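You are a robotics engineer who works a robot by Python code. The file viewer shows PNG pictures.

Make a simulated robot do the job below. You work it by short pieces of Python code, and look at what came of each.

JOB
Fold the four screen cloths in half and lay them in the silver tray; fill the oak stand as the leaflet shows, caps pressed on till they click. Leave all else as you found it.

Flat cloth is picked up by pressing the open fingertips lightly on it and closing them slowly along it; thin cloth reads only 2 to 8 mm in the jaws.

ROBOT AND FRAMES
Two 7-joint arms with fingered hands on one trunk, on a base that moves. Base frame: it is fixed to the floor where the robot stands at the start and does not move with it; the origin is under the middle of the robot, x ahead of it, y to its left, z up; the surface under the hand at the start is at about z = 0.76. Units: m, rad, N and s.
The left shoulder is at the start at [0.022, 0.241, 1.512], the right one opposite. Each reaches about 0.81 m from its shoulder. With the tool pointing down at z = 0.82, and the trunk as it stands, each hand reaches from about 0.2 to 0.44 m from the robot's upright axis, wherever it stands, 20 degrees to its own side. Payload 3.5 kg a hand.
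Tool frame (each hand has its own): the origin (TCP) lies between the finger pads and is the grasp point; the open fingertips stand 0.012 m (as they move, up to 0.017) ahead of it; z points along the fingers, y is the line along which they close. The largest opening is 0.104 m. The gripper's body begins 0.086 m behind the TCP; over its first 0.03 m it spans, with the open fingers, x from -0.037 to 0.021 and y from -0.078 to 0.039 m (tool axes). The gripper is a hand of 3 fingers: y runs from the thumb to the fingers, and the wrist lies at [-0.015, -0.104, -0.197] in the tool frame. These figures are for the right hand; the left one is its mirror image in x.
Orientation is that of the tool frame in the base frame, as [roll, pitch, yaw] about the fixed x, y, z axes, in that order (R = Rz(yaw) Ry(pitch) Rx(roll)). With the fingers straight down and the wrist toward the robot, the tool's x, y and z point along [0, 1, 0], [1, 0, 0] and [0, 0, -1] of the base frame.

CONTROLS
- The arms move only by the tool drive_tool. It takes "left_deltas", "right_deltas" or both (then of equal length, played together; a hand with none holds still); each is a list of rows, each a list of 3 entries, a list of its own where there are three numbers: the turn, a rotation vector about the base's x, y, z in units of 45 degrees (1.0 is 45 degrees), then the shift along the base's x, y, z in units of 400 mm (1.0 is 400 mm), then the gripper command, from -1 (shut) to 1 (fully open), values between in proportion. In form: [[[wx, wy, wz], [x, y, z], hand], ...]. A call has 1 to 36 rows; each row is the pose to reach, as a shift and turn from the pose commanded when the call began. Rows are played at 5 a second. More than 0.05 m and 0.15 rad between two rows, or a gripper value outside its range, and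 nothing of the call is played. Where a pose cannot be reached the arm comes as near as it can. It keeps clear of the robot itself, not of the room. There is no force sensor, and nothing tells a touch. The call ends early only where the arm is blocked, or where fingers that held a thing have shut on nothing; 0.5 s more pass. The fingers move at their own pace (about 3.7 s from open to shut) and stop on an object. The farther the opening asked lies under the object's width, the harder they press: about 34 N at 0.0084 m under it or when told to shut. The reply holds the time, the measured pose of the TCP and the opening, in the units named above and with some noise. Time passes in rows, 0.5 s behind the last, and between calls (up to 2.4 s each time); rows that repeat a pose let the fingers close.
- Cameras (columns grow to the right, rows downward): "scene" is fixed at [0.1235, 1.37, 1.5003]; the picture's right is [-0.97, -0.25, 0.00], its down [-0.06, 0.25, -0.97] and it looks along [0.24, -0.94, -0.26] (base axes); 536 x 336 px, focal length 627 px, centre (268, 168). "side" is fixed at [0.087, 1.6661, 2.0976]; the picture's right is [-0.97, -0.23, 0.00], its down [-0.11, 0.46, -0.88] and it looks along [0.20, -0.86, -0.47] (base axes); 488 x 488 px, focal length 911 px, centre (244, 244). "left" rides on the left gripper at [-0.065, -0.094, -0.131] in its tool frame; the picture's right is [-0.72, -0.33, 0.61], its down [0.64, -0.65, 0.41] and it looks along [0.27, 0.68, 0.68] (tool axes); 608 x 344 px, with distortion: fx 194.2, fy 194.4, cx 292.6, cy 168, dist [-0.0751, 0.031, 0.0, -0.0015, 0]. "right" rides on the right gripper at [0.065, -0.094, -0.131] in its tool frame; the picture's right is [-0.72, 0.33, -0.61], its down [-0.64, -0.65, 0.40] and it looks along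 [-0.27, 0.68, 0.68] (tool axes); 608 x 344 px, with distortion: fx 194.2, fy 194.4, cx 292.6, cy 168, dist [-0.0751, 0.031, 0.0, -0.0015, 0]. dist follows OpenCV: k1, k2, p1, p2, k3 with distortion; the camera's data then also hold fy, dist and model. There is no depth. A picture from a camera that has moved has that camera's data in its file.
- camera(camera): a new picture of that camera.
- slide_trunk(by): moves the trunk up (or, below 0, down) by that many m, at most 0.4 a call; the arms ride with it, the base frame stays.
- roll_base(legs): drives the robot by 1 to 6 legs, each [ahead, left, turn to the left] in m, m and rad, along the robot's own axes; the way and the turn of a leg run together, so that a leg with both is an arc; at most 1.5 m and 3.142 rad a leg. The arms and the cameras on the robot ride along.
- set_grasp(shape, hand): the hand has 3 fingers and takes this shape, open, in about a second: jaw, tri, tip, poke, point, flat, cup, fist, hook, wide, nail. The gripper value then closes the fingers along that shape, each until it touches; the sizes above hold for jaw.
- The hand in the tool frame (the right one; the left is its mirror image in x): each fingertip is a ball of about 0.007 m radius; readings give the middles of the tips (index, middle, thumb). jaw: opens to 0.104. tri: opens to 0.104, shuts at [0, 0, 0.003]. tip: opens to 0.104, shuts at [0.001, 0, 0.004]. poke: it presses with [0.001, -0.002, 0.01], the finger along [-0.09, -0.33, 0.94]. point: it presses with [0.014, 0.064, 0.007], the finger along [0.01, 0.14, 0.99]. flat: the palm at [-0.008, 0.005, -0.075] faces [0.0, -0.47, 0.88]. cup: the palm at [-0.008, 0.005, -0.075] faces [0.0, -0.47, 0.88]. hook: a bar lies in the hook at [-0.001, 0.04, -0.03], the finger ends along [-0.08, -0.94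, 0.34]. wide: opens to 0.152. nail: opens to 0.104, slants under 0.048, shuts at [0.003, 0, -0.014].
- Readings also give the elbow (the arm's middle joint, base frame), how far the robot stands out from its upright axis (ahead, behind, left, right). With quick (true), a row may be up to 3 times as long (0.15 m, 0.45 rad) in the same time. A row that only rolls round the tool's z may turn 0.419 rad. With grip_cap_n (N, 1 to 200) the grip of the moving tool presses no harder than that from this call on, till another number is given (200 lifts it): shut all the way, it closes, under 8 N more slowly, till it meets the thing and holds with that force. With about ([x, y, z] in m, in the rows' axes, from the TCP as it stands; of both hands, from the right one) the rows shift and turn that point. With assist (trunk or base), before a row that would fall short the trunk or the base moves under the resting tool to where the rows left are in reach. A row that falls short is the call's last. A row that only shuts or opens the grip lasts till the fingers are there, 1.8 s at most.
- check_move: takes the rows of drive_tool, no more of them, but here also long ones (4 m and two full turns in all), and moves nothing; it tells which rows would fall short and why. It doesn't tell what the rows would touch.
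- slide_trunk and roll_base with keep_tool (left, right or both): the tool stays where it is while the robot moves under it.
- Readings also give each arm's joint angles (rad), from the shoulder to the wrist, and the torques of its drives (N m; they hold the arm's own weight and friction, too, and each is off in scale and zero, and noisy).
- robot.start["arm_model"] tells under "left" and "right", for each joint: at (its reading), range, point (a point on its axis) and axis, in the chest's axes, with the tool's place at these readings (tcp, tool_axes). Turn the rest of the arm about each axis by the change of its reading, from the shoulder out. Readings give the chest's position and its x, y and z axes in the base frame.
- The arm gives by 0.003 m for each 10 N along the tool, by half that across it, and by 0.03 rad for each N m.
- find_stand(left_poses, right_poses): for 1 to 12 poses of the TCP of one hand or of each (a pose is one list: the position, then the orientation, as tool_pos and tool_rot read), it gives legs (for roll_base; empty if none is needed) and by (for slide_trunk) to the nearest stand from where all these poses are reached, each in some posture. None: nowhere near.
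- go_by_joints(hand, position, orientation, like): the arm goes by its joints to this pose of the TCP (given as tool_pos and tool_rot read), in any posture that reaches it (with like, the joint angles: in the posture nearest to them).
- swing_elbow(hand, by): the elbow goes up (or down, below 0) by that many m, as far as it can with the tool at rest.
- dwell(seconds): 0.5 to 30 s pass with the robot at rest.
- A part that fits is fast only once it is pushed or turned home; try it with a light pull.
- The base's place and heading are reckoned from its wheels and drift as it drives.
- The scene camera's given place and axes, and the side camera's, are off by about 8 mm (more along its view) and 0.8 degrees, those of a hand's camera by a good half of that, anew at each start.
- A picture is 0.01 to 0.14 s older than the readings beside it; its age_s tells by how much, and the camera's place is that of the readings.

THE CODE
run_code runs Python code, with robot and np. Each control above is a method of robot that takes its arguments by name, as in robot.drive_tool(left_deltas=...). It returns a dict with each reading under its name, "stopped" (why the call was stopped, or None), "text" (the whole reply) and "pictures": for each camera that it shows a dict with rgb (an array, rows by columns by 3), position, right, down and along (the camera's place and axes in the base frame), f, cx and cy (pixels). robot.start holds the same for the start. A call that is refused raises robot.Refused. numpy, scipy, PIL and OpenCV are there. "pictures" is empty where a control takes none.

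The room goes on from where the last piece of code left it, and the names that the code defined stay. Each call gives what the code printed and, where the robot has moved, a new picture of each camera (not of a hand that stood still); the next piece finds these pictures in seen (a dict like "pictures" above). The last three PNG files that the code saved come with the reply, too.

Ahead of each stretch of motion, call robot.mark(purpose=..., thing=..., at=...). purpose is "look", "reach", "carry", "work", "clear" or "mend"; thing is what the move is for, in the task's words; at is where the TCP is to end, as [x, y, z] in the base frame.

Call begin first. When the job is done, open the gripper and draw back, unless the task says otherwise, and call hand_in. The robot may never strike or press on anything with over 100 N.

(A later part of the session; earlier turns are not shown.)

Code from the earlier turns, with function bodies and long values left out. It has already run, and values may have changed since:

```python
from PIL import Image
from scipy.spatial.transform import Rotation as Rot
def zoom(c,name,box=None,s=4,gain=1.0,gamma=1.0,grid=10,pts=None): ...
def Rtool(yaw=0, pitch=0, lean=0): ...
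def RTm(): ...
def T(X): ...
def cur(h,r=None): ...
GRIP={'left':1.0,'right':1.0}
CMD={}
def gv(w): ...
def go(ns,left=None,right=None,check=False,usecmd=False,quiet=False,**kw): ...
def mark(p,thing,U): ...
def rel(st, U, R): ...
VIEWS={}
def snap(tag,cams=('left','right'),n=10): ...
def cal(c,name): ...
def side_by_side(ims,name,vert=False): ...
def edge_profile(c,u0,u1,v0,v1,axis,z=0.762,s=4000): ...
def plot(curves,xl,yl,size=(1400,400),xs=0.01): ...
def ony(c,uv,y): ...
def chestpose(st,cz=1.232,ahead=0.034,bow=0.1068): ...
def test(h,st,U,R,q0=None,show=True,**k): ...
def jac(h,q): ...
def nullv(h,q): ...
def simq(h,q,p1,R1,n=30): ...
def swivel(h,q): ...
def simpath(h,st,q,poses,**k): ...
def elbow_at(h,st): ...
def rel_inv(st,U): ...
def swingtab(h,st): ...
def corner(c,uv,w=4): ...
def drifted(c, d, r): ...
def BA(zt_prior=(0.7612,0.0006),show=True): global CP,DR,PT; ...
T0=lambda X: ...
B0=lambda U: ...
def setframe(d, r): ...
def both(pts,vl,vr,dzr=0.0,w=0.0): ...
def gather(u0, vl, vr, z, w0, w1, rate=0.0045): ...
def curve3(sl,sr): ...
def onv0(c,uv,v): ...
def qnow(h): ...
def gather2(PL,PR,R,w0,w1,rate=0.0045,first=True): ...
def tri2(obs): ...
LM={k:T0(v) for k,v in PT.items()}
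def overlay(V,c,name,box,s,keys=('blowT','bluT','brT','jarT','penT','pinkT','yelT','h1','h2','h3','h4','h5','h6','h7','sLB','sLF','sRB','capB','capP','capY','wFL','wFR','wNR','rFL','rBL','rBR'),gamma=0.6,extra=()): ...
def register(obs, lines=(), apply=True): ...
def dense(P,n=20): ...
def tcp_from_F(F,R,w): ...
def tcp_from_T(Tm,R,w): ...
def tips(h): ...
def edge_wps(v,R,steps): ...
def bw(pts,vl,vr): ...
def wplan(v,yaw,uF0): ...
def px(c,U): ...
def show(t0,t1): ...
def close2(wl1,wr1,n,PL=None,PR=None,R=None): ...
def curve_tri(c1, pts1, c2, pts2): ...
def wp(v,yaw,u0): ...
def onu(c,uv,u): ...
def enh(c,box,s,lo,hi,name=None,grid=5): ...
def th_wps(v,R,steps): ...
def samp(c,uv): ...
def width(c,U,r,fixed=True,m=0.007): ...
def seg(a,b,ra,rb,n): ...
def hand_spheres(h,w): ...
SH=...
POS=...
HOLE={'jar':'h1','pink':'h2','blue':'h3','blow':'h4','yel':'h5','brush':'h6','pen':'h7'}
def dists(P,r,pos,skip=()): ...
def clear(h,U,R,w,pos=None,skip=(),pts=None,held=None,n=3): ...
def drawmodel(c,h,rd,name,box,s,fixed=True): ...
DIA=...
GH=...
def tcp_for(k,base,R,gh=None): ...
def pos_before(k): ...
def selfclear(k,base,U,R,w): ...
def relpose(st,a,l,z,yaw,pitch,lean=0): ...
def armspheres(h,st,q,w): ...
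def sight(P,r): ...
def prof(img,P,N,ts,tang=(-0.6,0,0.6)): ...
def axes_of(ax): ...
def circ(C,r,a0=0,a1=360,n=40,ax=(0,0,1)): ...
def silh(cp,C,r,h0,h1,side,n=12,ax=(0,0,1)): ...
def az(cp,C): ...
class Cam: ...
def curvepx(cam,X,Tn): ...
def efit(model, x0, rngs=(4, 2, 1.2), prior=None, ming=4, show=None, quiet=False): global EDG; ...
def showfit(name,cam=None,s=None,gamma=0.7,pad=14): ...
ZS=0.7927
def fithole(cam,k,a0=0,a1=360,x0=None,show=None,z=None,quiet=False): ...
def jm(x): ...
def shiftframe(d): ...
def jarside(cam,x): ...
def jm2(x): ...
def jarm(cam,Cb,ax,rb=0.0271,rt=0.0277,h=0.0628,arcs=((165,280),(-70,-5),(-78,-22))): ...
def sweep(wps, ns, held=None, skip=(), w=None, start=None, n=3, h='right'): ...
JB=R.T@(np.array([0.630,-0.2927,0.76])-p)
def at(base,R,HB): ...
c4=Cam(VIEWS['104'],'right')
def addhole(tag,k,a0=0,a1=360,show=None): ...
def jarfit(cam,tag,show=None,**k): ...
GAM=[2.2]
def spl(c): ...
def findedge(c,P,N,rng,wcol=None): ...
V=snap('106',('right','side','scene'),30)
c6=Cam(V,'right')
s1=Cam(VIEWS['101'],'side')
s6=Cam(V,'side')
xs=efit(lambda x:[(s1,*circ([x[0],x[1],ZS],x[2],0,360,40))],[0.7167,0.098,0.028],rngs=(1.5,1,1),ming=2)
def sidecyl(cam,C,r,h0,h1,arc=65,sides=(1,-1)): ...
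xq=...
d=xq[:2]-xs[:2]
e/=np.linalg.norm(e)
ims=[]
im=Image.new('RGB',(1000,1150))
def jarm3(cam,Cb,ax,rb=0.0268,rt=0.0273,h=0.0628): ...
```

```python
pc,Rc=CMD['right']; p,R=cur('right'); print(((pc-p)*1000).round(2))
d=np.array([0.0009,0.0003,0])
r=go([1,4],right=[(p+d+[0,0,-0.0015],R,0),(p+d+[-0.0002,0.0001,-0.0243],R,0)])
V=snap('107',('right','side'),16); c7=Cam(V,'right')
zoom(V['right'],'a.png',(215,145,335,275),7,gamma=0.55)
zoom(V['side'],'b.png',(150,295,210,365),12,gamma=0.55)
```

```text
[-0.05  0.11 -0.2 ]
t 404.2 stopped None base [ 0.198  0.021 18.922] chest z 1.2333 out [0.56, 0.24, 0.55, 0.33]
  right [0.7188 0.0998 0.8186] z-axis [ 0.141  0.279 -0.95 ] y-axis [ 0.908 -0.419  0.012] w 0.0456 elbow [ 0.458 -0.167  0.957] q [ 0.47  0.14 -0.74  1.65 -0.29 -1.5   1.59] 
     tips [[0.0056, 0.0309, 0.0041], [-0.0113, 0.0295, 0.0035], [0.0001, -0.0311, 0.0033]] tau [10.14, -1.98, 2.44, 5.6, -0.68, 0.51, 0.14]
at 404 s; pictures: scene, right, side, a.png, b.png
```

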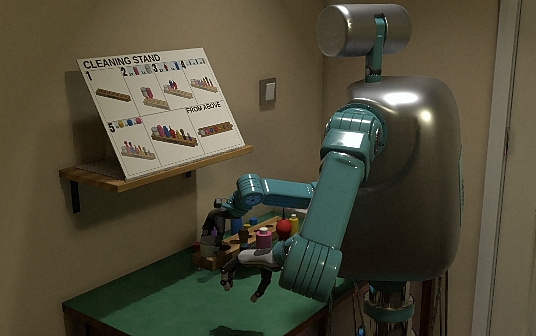

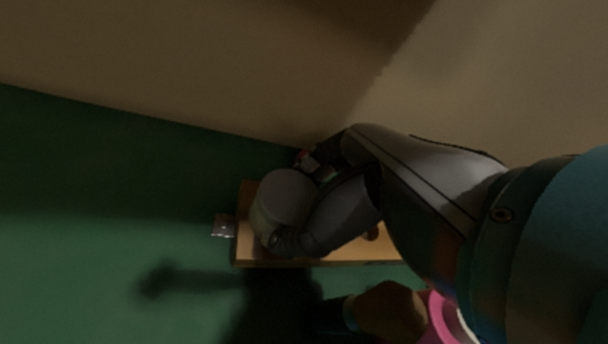

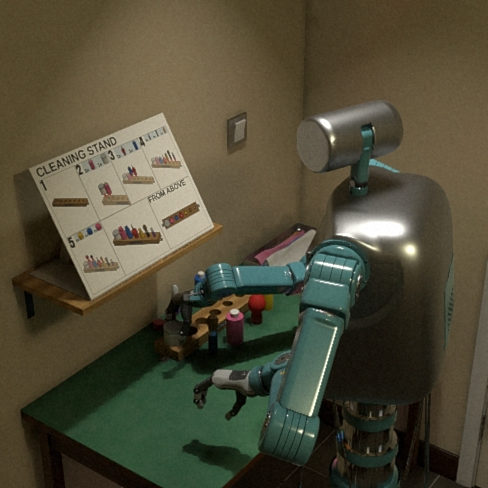

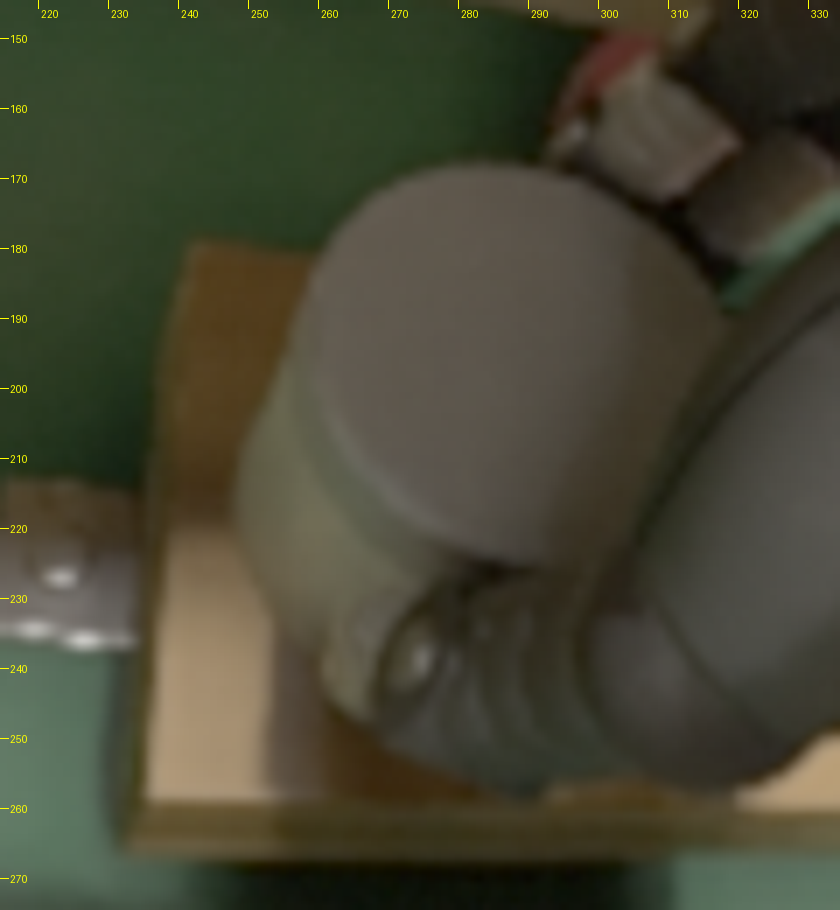

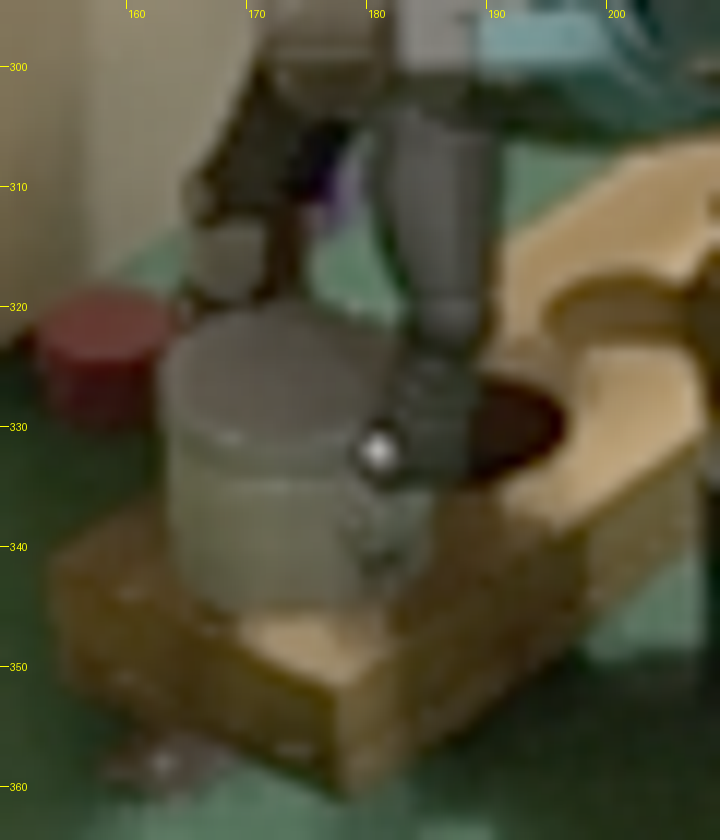

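```python
POS['jar']=np.array([0.7170,0.0992,0.7717]); SH['jar']=[(0,0.065,0.0275)]
LM['h1']=np.array([0.7170,0.0992,ZS]); LM['h2']=np.array([0.7170,0.0427,ZS]); LM['h3']=np.array([0.7169,-0.0138,ZS]); LM['h4']=np.array([0.7168,-0.0698,ZS])
for k in ('pink','brush','capP'): POS[k]=POS[k]+[0,0.002,0]
def search(k,ghs,yaws,pitches,leans,wopen=0.010,top=10,ST=None):
    hb=np.r_[LM[HOLE[k]][:2],0.7717]; out=[]
    for gh in ghs:
      for yaw in yaws:
        for pitch in pitches:
          for lean in leans:
            R=Rtool(yaw,pitch,lean); U=tcp_for(k,hb,R,gh)
            c=min([clear('right',U,R,DIA[k]+wopen,skip=(k,'stand'),n=1)[0],clear('right',U+[0,0,0.026],R,DIA[k]-0.004,skip=(k,'stand'),n=1)[0]])
            out.append((c,gh,yaw,pitch,lean))
    return sorted(out,reverse=True)[:top]
for lean in (14,20,26,32):
    for pitch in (0,4): print(search('pink',(0.044,0.052,0.06),range(-40,31,5),(pitch,),(lean,),top=2))
zoom(VIEWS['106']['right'],'a.png',(280,240,480,344),5,gamma=0.6)
```

```text
[((13, 'jar', 'tip'), 0.052, -30, 0, 14), ((13, 'brush', 'thumb'), 0.06, 20, 0, 14)]
[((13, 'brush', 'thumb'), 0.06, -30, 4, 14), ((11, 'brush', 'thumb'), 0.06, 20, 4, 14)]
[((13, 'jar', 'tip'), 0.06, 20, 0, 20), ((13, 'jar', 'tip'), 0.052, 20, 0, 20)]
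[((13, 'jar', 'tip'), 0.06, 20, 4, 20), ((13, 'jar', 'tip'), 0.052, 20, 4, 20)]
[((16, 'brush', 'thumb'), 0.06, 15, 0, 26), ((16, 'brush', 'thumb'), 0.052, 15, 0, 26)]
[((14, 'jar', 'tip'), 0.06, 20, 4, 26), ((14, 'jar', 'tip'), 0.052, 20, 4, 26)]
[((17, 'jar', 'tip'), 0.06, 15, 0, 32), ((17, 'jar', 'tip'), 0.052, 15, 0, 32)]
[((17, 'brush', 'thumb'), 0.06, 15, 4, 32), ((17, 'brush', 'thumb'), 0.052, 15, 4, 32)]
at 404 s; pictures: a.png
```

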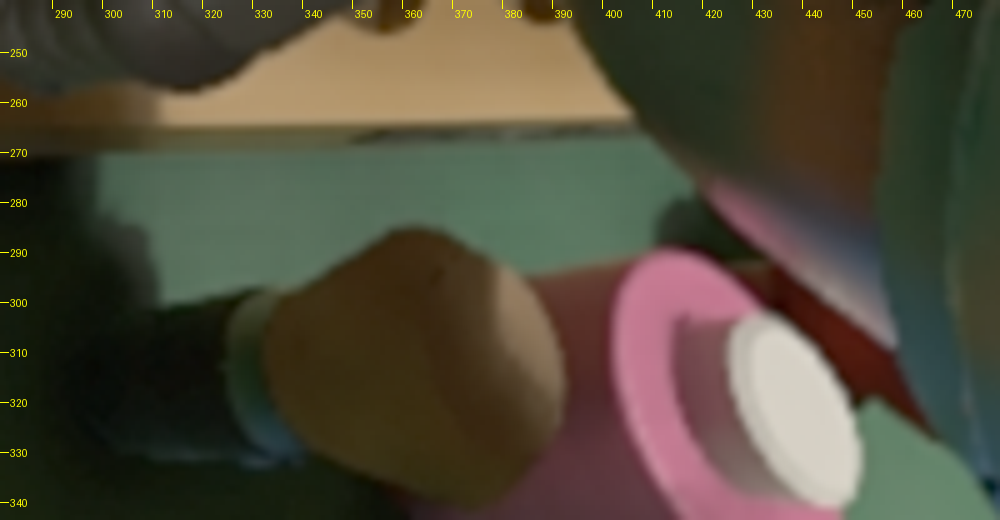

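```python
def predict(cam,Rs,r,gh,H,name,box=(225,140,345,280),s=4):
    p,R=cur('right',cam.raw['read']); ims=[]
    for Rk in Rs:
        U=tcp_for('pink',[0,0,0],Rk,gh); X=np.vstack([circ([0,0,0],r,n=30)[0],circ([0,0,H],r,n=30)[0]])
        Xt=(X-U)@Rk; zoom(cam.raw,'t.png',box,s,gamma=0.6,pts=cam.pj(Xt@R.T+p)); ims.append(Image.open('t.png').copy())
    im=Image.new('RGB',(sum(a.width for a in ims),ims[0].height)); x=0
    for a in ims: im.paste(a,(x,0)); x+=a.width
    im.save(name)
predict(c4,[Rtool(0,0,l) for l in (14,20,27)],0.0226,0.052,0.077,'a.png')
```

```text
at 404 s; pictures: t.png, a.png
```

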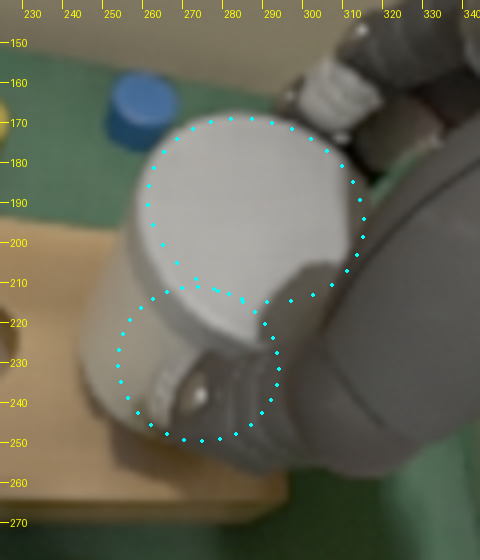

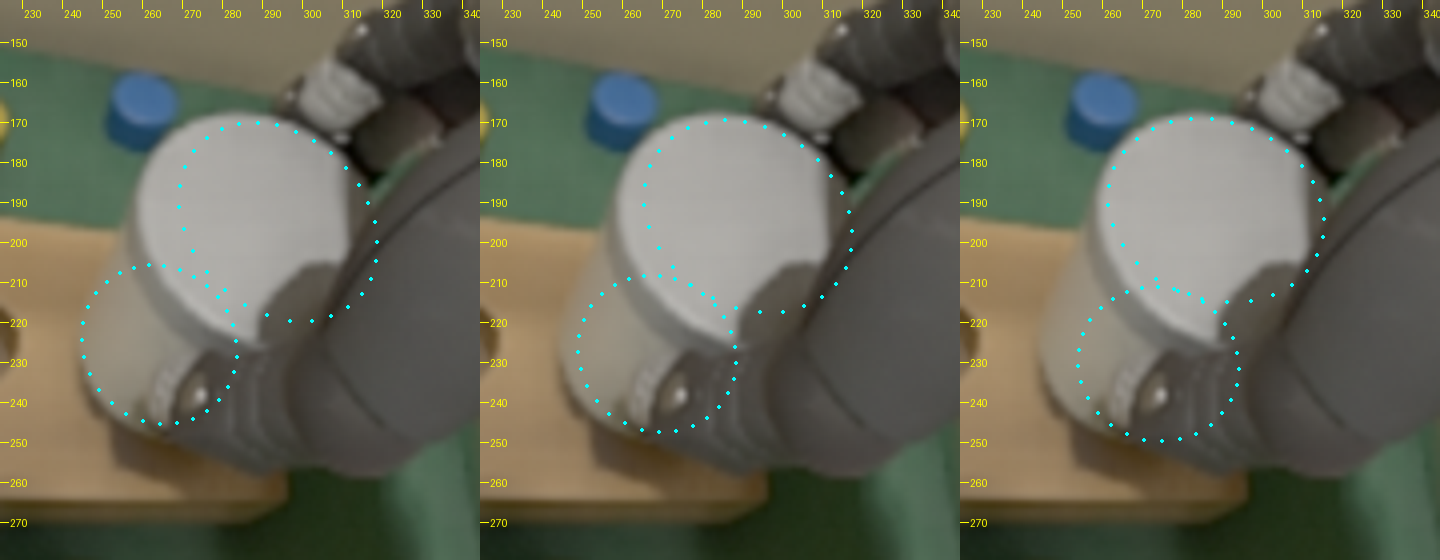

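```python
Rp=Rtool(15,0,25); GH['pink']=0.055
Ug=tcp_for('pink',POS['pink'],Rp); print(Ug)
GRIP['right']=gv(0.066)
Wp=[((0.7135,0.078,0.850),Rtool(-22,1,19),0.066),((0.700,0.005,0.880),Rtool(-8,1,22),0.066),((0.640,-0.043,0.882),Rtool(10,0,25),0.066),(Ug+[0,-0.003,0.035],Rp,0.066),(Ug+[0,0,0.012],Rp,0.066)]
sweep(Wp,[2,3,3,2,2],n=7); sweep(Wp[1:],[3,3,2,2],n=7,start=Wp[0][:2])
GRIP['right']=-1.0
```

```text
[ 0.62065895 -0.0274168   0.81901731]
dp 0.031 dw 0.12 [(4, 'jar', 'tip', 1), (6, 'brush', 'thumb', 4), (11, 'pink', 'tip', 11), (23, 'shelf', 'wrist', 3), (25, 'stand', 'tip', 1), (35, 'blow', 'palm', 12), (44, 'leaflet', 'wrist', 3)]
dp 0.034 dw 0.12 [(5, 'brush', 'thumb', 2), (11, 'pink', 'tip', 9), (20, 'jar', 'tip', 1), (23, 'shelf', 'wrist', 2), (26, 'stand', 'tip', 10), (35, 'blow', 'palm', 10), (46, 'leaflet', 'wrist', 1)]
at 404 s; pictures: none, as the robot has not moved
```

```python
GRIP['right']=gv(0.066)
Wp=[((0.7205,0.082,0.850),Rtool(-20,1,19),0.066),((0.712,-0.005,0.882),Rtool(-4,1,22),0.064),((0.645,-0.052,0.884),Rtool(11,0,25),0.064),(Ug+[0,-0.004,0.037],Rp,0.064),(Ug+[0,0,0.012],Rp,0.064)]
sweep(Wp,[2,3,3,2,2],n=7); sweep(Wp[1:],[3,3,2,2],n=7,start=Wp[0][:2])
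GRIP['right']=-1.0
```

```text
dp 0.037 dw 0.10 [(2, 'jar', 'tip', 1), (10, 'pink', 'tip', 11), (14, 'shelf', 'wrist', 3), (17, 'brush', 'thumb', 4), (25, 'stand', 'tip', 1), (35, 'blow', 'palm', 12), (36, 'leaflet', 'wrist', 3)]
dp 0.040 dw 0.12 [(10, 'pink', 'tip', 9), (15, 'brush', 'thumb', 2), (16, 'jar', 'tip', 1), (18, 'shelf', 'wrist', 1), (26, 'stand', 'tip', 10), (35, 'blow', 'palm', 10), (39, 'leaflet', 'wrist', 1)]
at 404 s; pictures: none, as the robot has not moved
```

```python
GRIP['right']=gv(0.068)
Wp=[((0.7170,0.090,0.846),Rtool(-24,1,19),0.068),((0.712,-0.002,0.877),Rtool(-5,1,23),0.064),((0.648,-0.052,0.884),Rtool(11,0,25),0.064),(Ug+[0,-0.004,0.037],Rp,0.064),(Ug+[0,0,0.012],Rp,0.064)]
sweep(Wp,[2,4,3,2,2],n=7)
GRIP['right']=-1.0
p,R=cur('right')
mark('clear','jar',Wp[0][0])
r=go([1],right=[(p,R,0.068)])
mark('reach','pink bottle',Ug)
r=go([2,4,3,2,2],right=Wp)
V=snap('108',('right','side'),12); c8=Cam(V,'right')
zoom(V['right'],'a.png',(150,60,370,290),4.5,gamma=0.6)
```

```text
dp 0.033 dw 0.11 [(5, 'jar', 'tip', 1), (10, 'pink', 'tip', 12), (14, 'brush', 'thumb', 5), (18, 'shelf', 'wrist', 4), (23, 'stand', 'tip', 1), (35, 'blow', 'palm', 13), (42, 'leaflet', 'wrist', 4)]
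t 405.4 stopped None base [ 0.198  0.021 18.922] chest z 1.2333 out [0.57, 0.24, 0.55, 0.33]
  right [0.7188 0.0996 0.8189] z-axis [ 0.141  0.279 -0.95 ] y-axis [ 0.908 -0.419  0.012] w 0.0698 elbow [ 0.458 -0.167  0.957] q [ 0.47  0.14 -0.74  1.66 -0.29 -1.5   1.59] 
     tips [[0.0055, 0.0408, 0.0047], [-0.0104, 0.0411, 0.0039], [-0.0011, -0.0418, 0.0031]] tau [10.16, -1.61, 2.44, 5.54, -0.56, 0.33, 0.08]
t 408.9 stopped None base [ 0.198  0.021 18.922] chest z 1.233 out [0.45, 0.24, 0.55, 0.54]
  right [ 0.6209 -0.0271  0.8314] z-axis [-0.105  0.404 -0.909] y-axis [0.967 0.254 0.001] w 0.0663 elbow [ 0.406 -0.39   1.02 ] q [ 0.02  0.85 -0.52  2.2   0.34 -0.89  1.11] 
     tips [[0.0058, 0.0386, 0.0039], [-0.0109, 0.0379, 0.004], [0.0007, -0.0394, 0.0033]] tau [5.37, 4.34, 4.15, 5.04, -0.12, 0.58, -0.01]
at 409 s; pictures: scene, right, side, a.png
```

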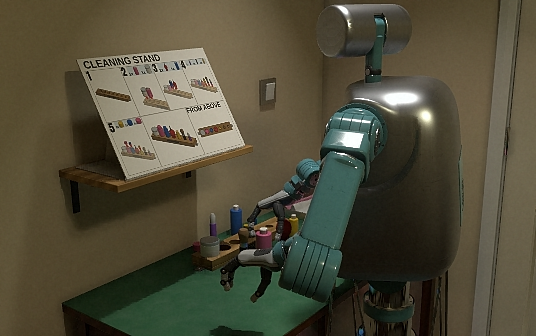

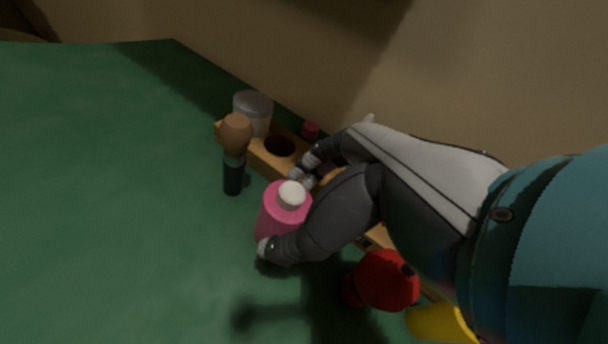

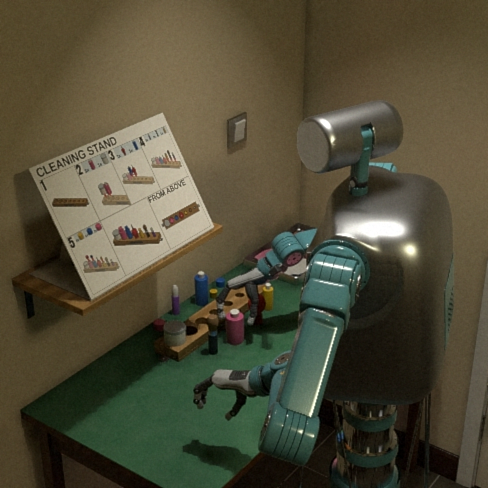

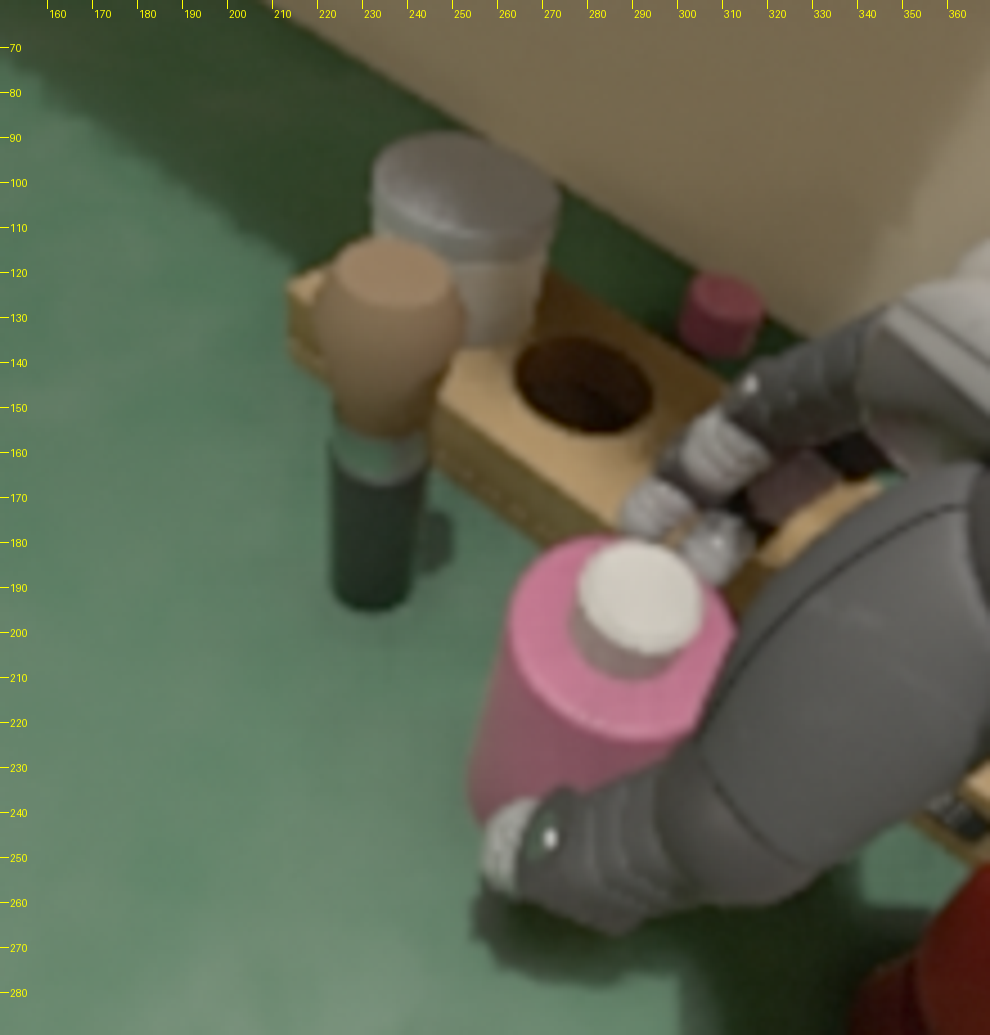

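```python
def rings(cam,Cb,ax,spec):
    # spec: ('c',h,r,a0,a1) arcs from the direction of the camera; ('s',r,h0,h1,side)
    ax=np.array(ax,float)/np.linalg.norm(ax); cp=cam.pos(); a=az(cp,Cb); Cb=np.array(Cb,float); out=[]
    for s in spec:
        if s[0]=='c': out.append((cam,*circ(Cb+s[1]*ax,s[2],a+s[3],a+s[4],max(6,int((s[4]-s[3])/8)),ax)))
        else: out.append((cam,*silh(cp,Cb,s[1],s[2],s[3],s[4],10,ax)))
    return out
c6=Cam(VIEWS['106'],'right'); s8=Cam(V,'side')
def pm(x):
    u,v,r,hs,rn,hn,zb,us,vs,rs=x; C=[u,v,0.76]
    return (rings(c8,C,(0,0,1),[('c',hn,rn,0,360),('c',hs,rs,-150,35),('s',r,0.006,0.06,-1)])
      +rings(c6,C,(0,0,1),[('c',hn,rn,0,360)])
      +rings(s1,[us,vs,0.76],(0,0,1),[('c',hn,rn,100,260),('c',zb,r,-65,65),('s',r,0.006,0.06,-1),('s',r,0.006,0.06,1)]))
xp=efit(pm,[0.6207,-0.028,0.0226,0.077,0.0105,0.090,0.002,0.6207,-0.0297,0.022],rngs=(3,1.5,1),ming=2,show='a.png'); showfit('b.png',c6); showfit('c.png',s1)
x=fithole(c8,'h2',x0=[0.717,0.0427,0.024])
```

```text
fit [ 0.6217 -0.0282  0.0222  0.079   0.0115  0.0912  0.0015  0.6205 -0.0291
  0.0219] | n,mean,sd [(44, 0.05, 0.4), (22, -0.03, 0.16), (10, 0.03, 0.16), (32, 0.25, 1.15), (20, -0.1, 0.09), (16, -0.04, 0.12), (10, -0.09, 0.22), (10, -0.07, 0.19)]
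fit [0.7184 0.0418 0.0241] | n,mean,sd [(47, 0.02, 0.1)]
at 409 s; pictures: a.png, b.png, c.png
```

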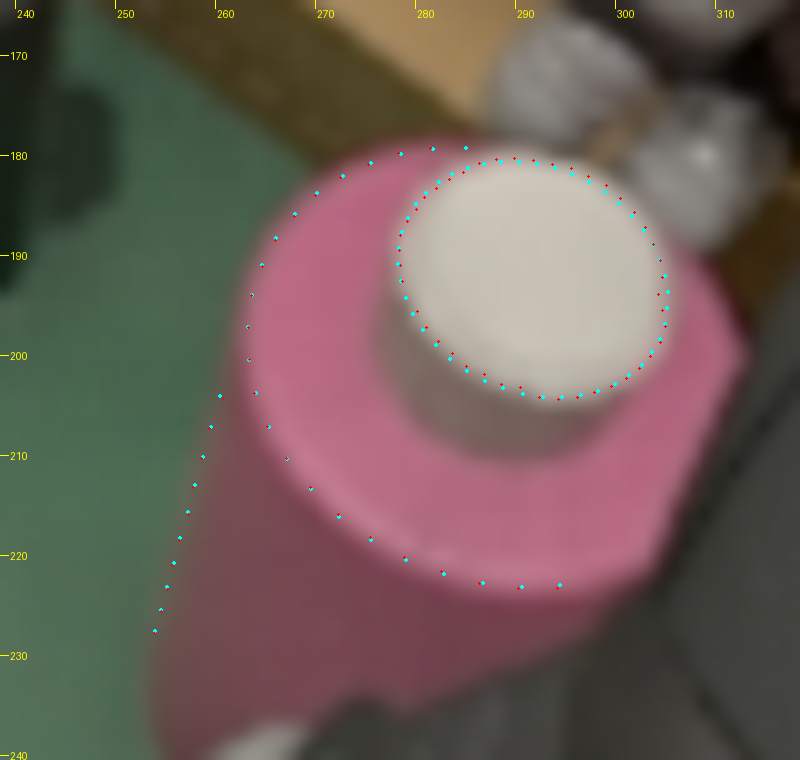

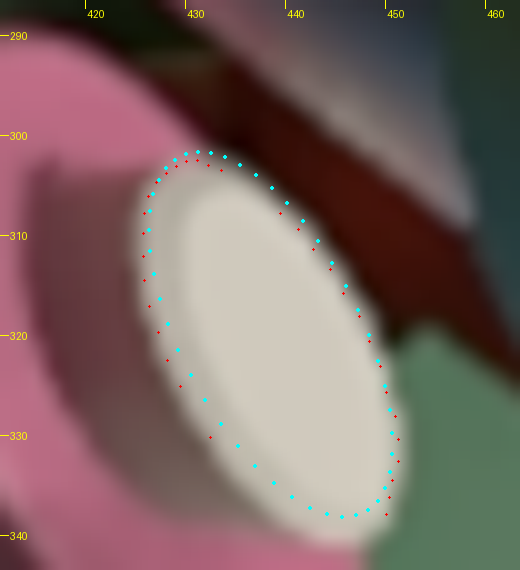

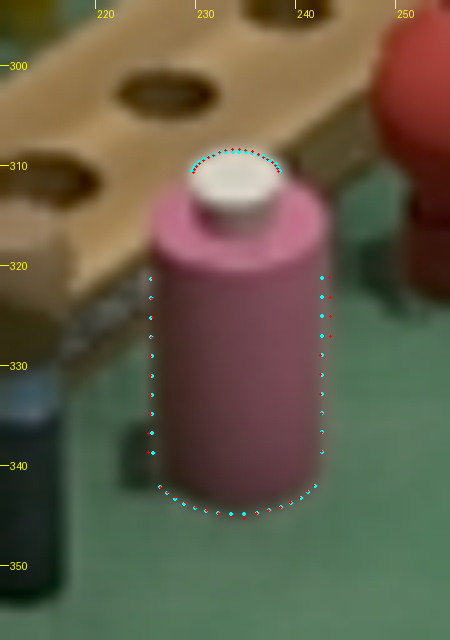

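```python
POS['pink']=np.array([0.6212,-0.028,0.76]); SH['pink']=[(0,0.079,0.0226),(0.079,0.091,0.0118)]; Ug=tcp_for('pink',POS['pink'],Rp)
mark('reach','pink bottle',Ug)
r=go([2,1],right=[(Ug,Rp,0.056),(Ug,Rp,0.0)],grip_cap_n=10)
V=snap('109',('right',),12); c9=Cam(V,'right')
def pinkm(cam,Cb,ax): return rings(cam,Cb,ax,[('c',0.0912,0.0115,0,360),('c',0.079,0.0219,-150,25),('s',0.0222,0.006,0.06,-1),('c',0.0015,0.0222,-80,-30)])
x8=efit(lambda x:pinkm(c8,[x[0],x[1],0.76],[x[2],x[3],1])[:3],[0.6217,-0.0282,0,0],rngs=(2,1.5,1),ming=2)
x9=efit(lambda x:pinkm(c9,[x[0],x[1],0.76],[x[2],x[3],1]),[0.6217,-0.0282,0,0],rngs=(2.5,1.5,1),ming=2,show='a.png')
```

```text
t 411.3 stopped None base [ 0.198  0.021 18.922] chest z 1.233 out [0.45, 0.24, 0.55, 0.53]
  right [ 0.6214 -0.0273  0.8185] z-axis [-0.11   0.411 -0.905] y-axis [ 0.967  0.255 -0.001] w 0.0394 elbow [ 0.403 -0.388  1.017] q [ 0.01  0.84 -0.52  2.16  0.34 -0.85  1.1 ] 
     tips [[0.0064, 0.028, 0.0036], [-0.0102, 0.0263, 0.004], [-0.0004, -0.0272, 0.0028]] tau [4.93, 5.05, 4.13, 5.04, -0.11, 0.67, 0.04]
fit [ 0.622  -0.0279 -0.0012 -0.0031] | n,mean,sd [(45, 0.07, 0.32), (20, 0.07, 0.17), (9, -0.02, 0.18)]
fit [ 0.6211 -0.0279 -0.0185 -0.0114] | n,mean,sd [(44, 0.08, 0.2), (20, -0.04, 0.14), (9, 0.02, 0.14), (6, 0.0, 0.18)]
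at 411 s; pictures: scene, right, side, a.png
```

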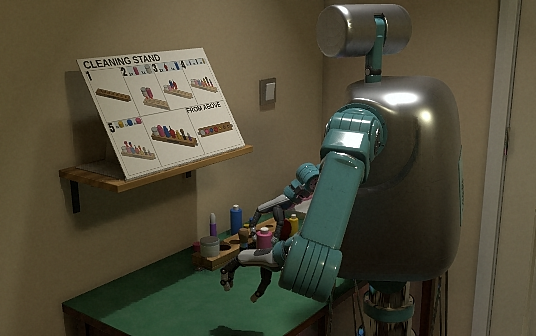

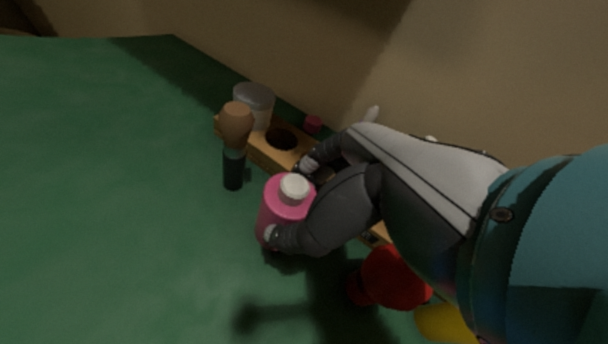

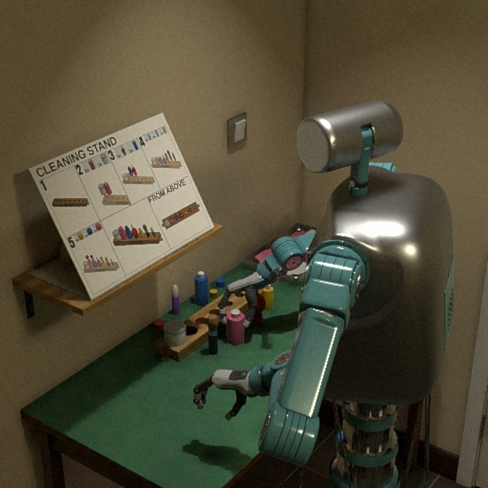

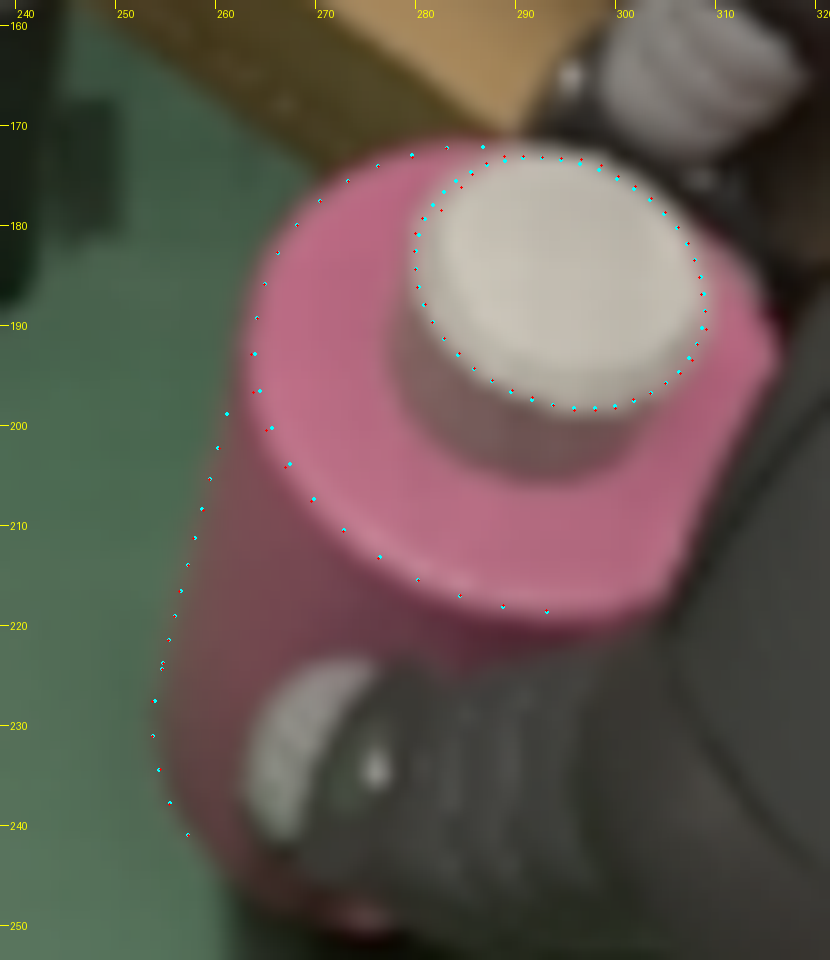

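```python
p,R=cur('right'); PB=R.T@(np.array([x9[0],x9[1],0.76])-p)
W=[(at((0.627,-0.028,0.793),Rp,PB),Rp,0),(at((0.668,-0.025,0.805),Rp,PB),Rp,0),(at((0.714,-0.008,0.803),Rp,PB),Rp,0)]
sweep(W,[3,2,3],('pink',PB),skip=('table',),w=0.04,n=5)
mark('carry','pink bottle to hole 2 of the oak stand',at((0.718,0.042,0.772),Rp,PB))
r=go([3,2,3],right=W,usecmd=True)
V=snap('110',('right','side'),24); c10=Cam(V,'right')
def itemfit(cam,model,HB,show=None,ming=1.5,rngs=(2.5,1.5,1),x0=None,tp=0):
    p,R=cur('right',cam.raw['read']); b0=p+R@HB
    x=efit(lambda x:model(cam,[x[0],x[1],b0[2]],[x[2],x[3],1]),[b0[0],b0[1],0,0] if x0 is None else x0,rngs=rngs,ming=ming,show=show,prior=lambda x:tp*x[2:])
    print('  bottom-expected mm',((x[:2]-b0[:2])*1000).round(2),'tilt deg',np.degrees(x[2:]).round(1),'z',b0[2].round(4)); return np.r_[x[:2],b0[2]],x[2:]
b10,t10=itemfit(c10,pinkm,PB,'a.png')
xh=efit(lambda x:[(c10,*circ([x[0],x[1],ZS],x[2],0,360,60))],[0.718,0.042,0.024],rngs=(3,1.5,1),ming=1.2,show='b.png')
```

```text
dp 0.024 dw 0.00 [(10, 'stand', 'held', 8), (31, 'brush', 'held', 4), (32, 'blow', 'palm', 1), (57, 'jar', 'held', 8), (59, 'shelf', 'cam', 8)]
t 413.4 stopped None base [ 0.198  0.021 18.922] chest z 1.233 out [0.54, 0.24, 0.55, 0.52]
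  right [ 0.7139 -0.0065  0.8612] z-axis [-0.112  0.411 -0.905] y-axis [ 0.967  0.256 -0.003] w 0.0387 elbow [ 0.471 -0.351  1.019] q [ 0.36  0.78 -0.56  1.96  0.61 -0.96  0.94] 
     tips [[0.0064, 0.0267, 0.0046], [-0.0102, 0.0263, 0.004], [0.0, -0.0274, 0.0032]] tau [8.76, 4.46, 6.35, 5.2, -0.2, 0.83, 0.15]
fit [ 7.12e-01 -7.30e-03  1.15e-02  3.00e-04] | n,mean,sd [(33, 0.15, 0.52), (15, -0.62, 0.66), (10, -0.15, 0.42), (6, -0.21, 0.17)]
  bottom-expected mm [-1.51 -0.12] tilt deg [0.7 0. ] z 0.8027
fit [0.7187 0.0421 0.0241] | n,mean,sd [(55, 0.0, 0.25)]
at 413 s; pictures: scene, right, side, a.png, b.png
```

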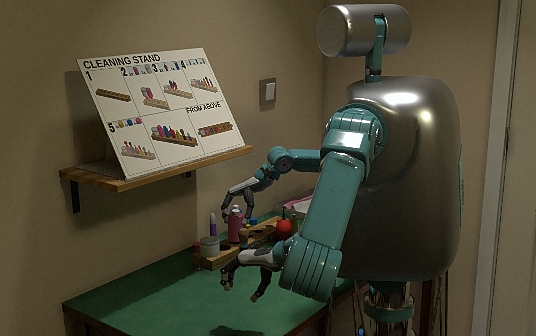

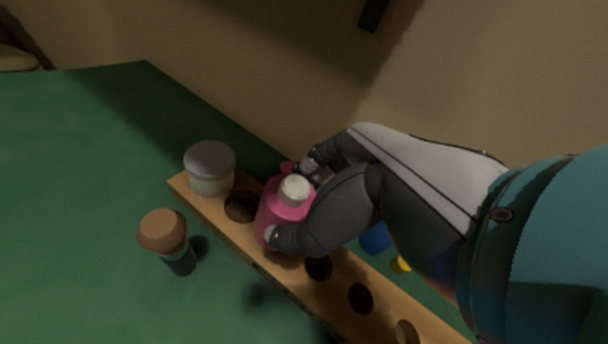

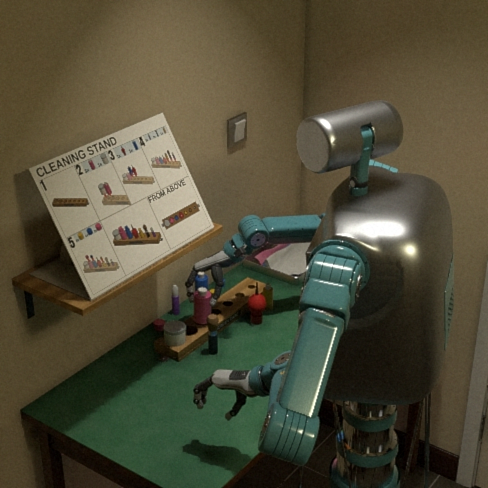

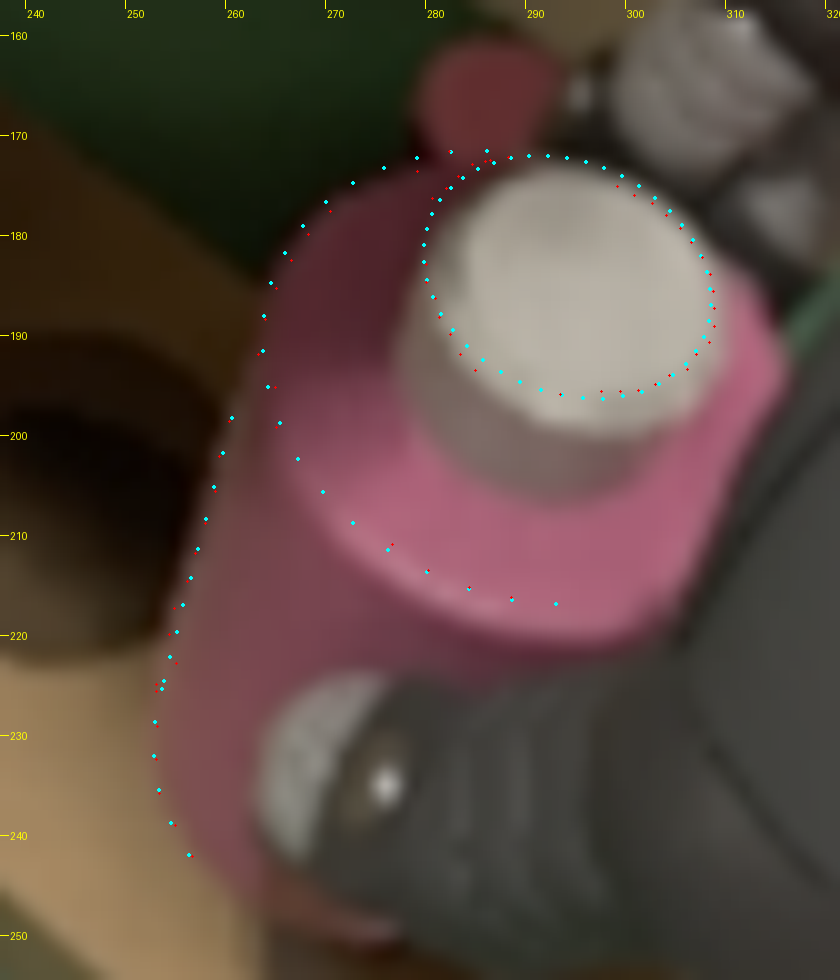

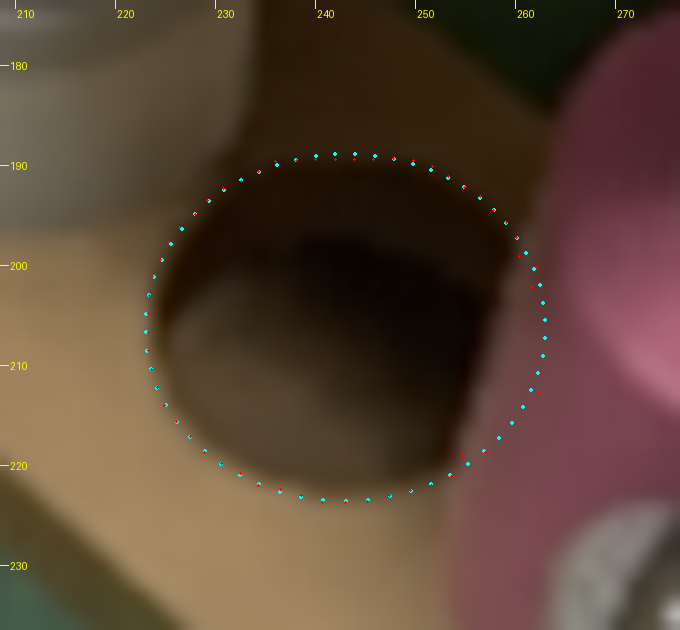

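```python
p,R=cur('right'); b0=p+R@PB
def pinkm(cam,Cb,ax): return rings(cam,Cb,ax,[('c',0.0912,0.0115,0,360),('c',0.079,0.0219,-150,25),('s',0.0222,0.006,0.06,-1),('c',0.0015,0.0222,-80,-12)])
b10,t10=itemfit(c10,pinkm,PB,'a.png',x0=[b0[0],b0[1],-0.03,-0.02])
s10=Cam(V,'side')
def sidepink(cam,Cb,ax): return rings(cam,Cb,ax,[('c',0.0912,0.0115,100,260),('c',0.0015,0.0222,-65,65),('s',0.0222,0.006,0.06,-1),('s',0.0222,0.006,0.04,1)])
hs=efit(lambda x:[(s1,*circ([x[0],x[1],ZS],x[2],0,360,40))],[0.7167,0.0405,0.024],rngs=(1.5,1,1),ming=2)
xs=efit(lambda x:sidepink(s10,[x[0],x[1],b10[2]],[x[2],x[3],1]),[b10[0]-0.002,b10[1]-0.001,*t10],rngs=(1.5,1,1),ming=2,show='b.png')
def sidecmp(xs,hs,b,xh):
    e=s1.pos()[:2]-hs[:2]; e/=np.linalg.norm(e); n=np.array([-e[1],e[0]]); d=(xs[:2]-hs[:2])-(b[:2]-xh[:2])
    print('side minus hand cam: toward %.1f, across %.1f mm (across = %s)'%(1000*d@e,1000*d@n,n.round(2))); return n
n_=sidecmp(xs,hs,b10,xh); print('tilt across: side %.1f hand %.1f'%(np.degrees(xs[2:]@n_),np.degrees(t10@n_)))
```

```text
fit [ 0.7126 -0.0059 -0.01   -0.0353] | n,mean,sd [(39, 0.03, 0.35), (20, 0.27, 0.32), (10, -0.1, 0.45), (8, -0.16, 0.35)]
  bottom-expected mm [-0.91  1.24] tilt deg [-0.6 -2. ] z 0.8027
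fit [0.7161 0.0416 0.0237] | n,mean,sd [(40, 0.01, 0.12)]
fit [ 0.7109 -0.0079 -0.0132 -0.0242] | n,mean,sd [(20, 0.02, 0.09), (14, -0.0, 0.21), (10, -0.06, 0.11), (7, 0.24, 0.05)]
side minus hand cam: toward -1.7, across 0.2 mm (across = [-0.76 -0.64])
tilt across: side 1.5 hand 1.7
at 413 s; pictures: a.png, b.png
```

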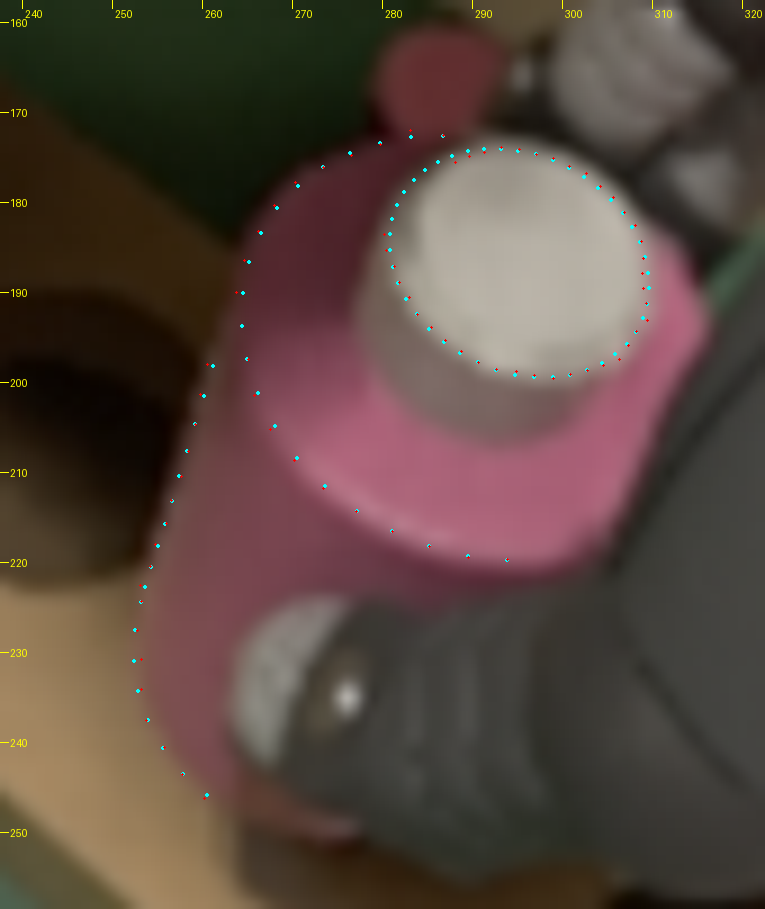

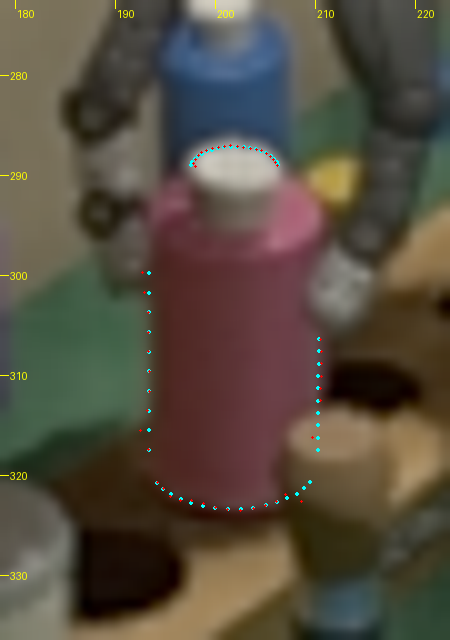

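```python
def upright(R,t):
    a=np.array([t[0],t[1],1.]); a/=np.linalg.norm(a); w=np.cross(a,[0,0,1.]); return Rot.from_rotvec(w).as_matrix()@R
def insert(k,b,t,H,pre=(),npre=(),n0=3,floor=0.7720,dry=False,w=0.04):
    p,R=cur('right'); HB=R.T@(b-p); R2=upright(R,t)
    W=list(pre)+[(at((H[0],H[1],ZS+0.006),R2,HB),R2,0),(at((H[0],H[1],ZS+0.002),R2,HB),R2,0),(at((H[0],H[1],floor),R2,HB),R2,0)]; ns=list(npre)+[n0,2,4]
    sweep(W,ns,(k,HB),skip=('table','stand'),w=w,n=4)
    if not dry: go(ns,right=W)
    return HB,R2
PB2,Rp2=insert('pink',b10+[0.0002,-0.0003,0],np.array([-0.012,-0.028]),(0.7186,0.0421))
V=snap('111',('right','side'),12); c11=Cam(V,'right')
def cmp2(tags,name,box=(235,150,335,265),s=5,gamma=0.55):
    ims=[]
    for t in tags: zoom(VIEWS[t]['right'],'t.png',box,s,gamma=gamma); ims.append(Image.open('t.png').copy())
    im=Image.new('RGB',(sum(a.width for a in ims),ims[0].height)); x=0
    for a in ims: im.paste(a,(x,0)); x+=a.width
    import os; os.remove('t.png'); im.save(name)
cmp2(('110','111'),'a.png'); zoom(V['side'],'b.png',(150,285,230,365),10,gamma=0.55)
```

```text
dp 0.024 dw 0.01 [(7, 'jar', 'held', 3), (19, 'brush', 'thumb', 8), (44, 'shelf', 'wrist', 3), (52, 'brk1', 'wrist', 3)]
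t 415.5 stopped None base [ 0.198  0.021 18.922] chest z 1.2336 out [0.56, 0.24, 0.55, 0.48]
  right [0.7207 0.0432 0.8307] z-axis [-0.118  0.385 -0.915] y-axis [ 0.967  0.256 -0.017] w 0.0387 elbow [ 0.483 -0.3    0.996] q [ 0.45  0.61 -0.66  1.81  0.48 -0.98  0.95] 
     tips [[0.0064, 0.0267, 0.0046], [-0.0115, 0.0258, 0.0041], [0.001, -0.0284, 0.0028]] tau [9.87, 2.48, 5.25, 5.32, -0.22, 0.93, 0.09]
at 416 s; pictures: scene, right, side, a.png, b.png
```

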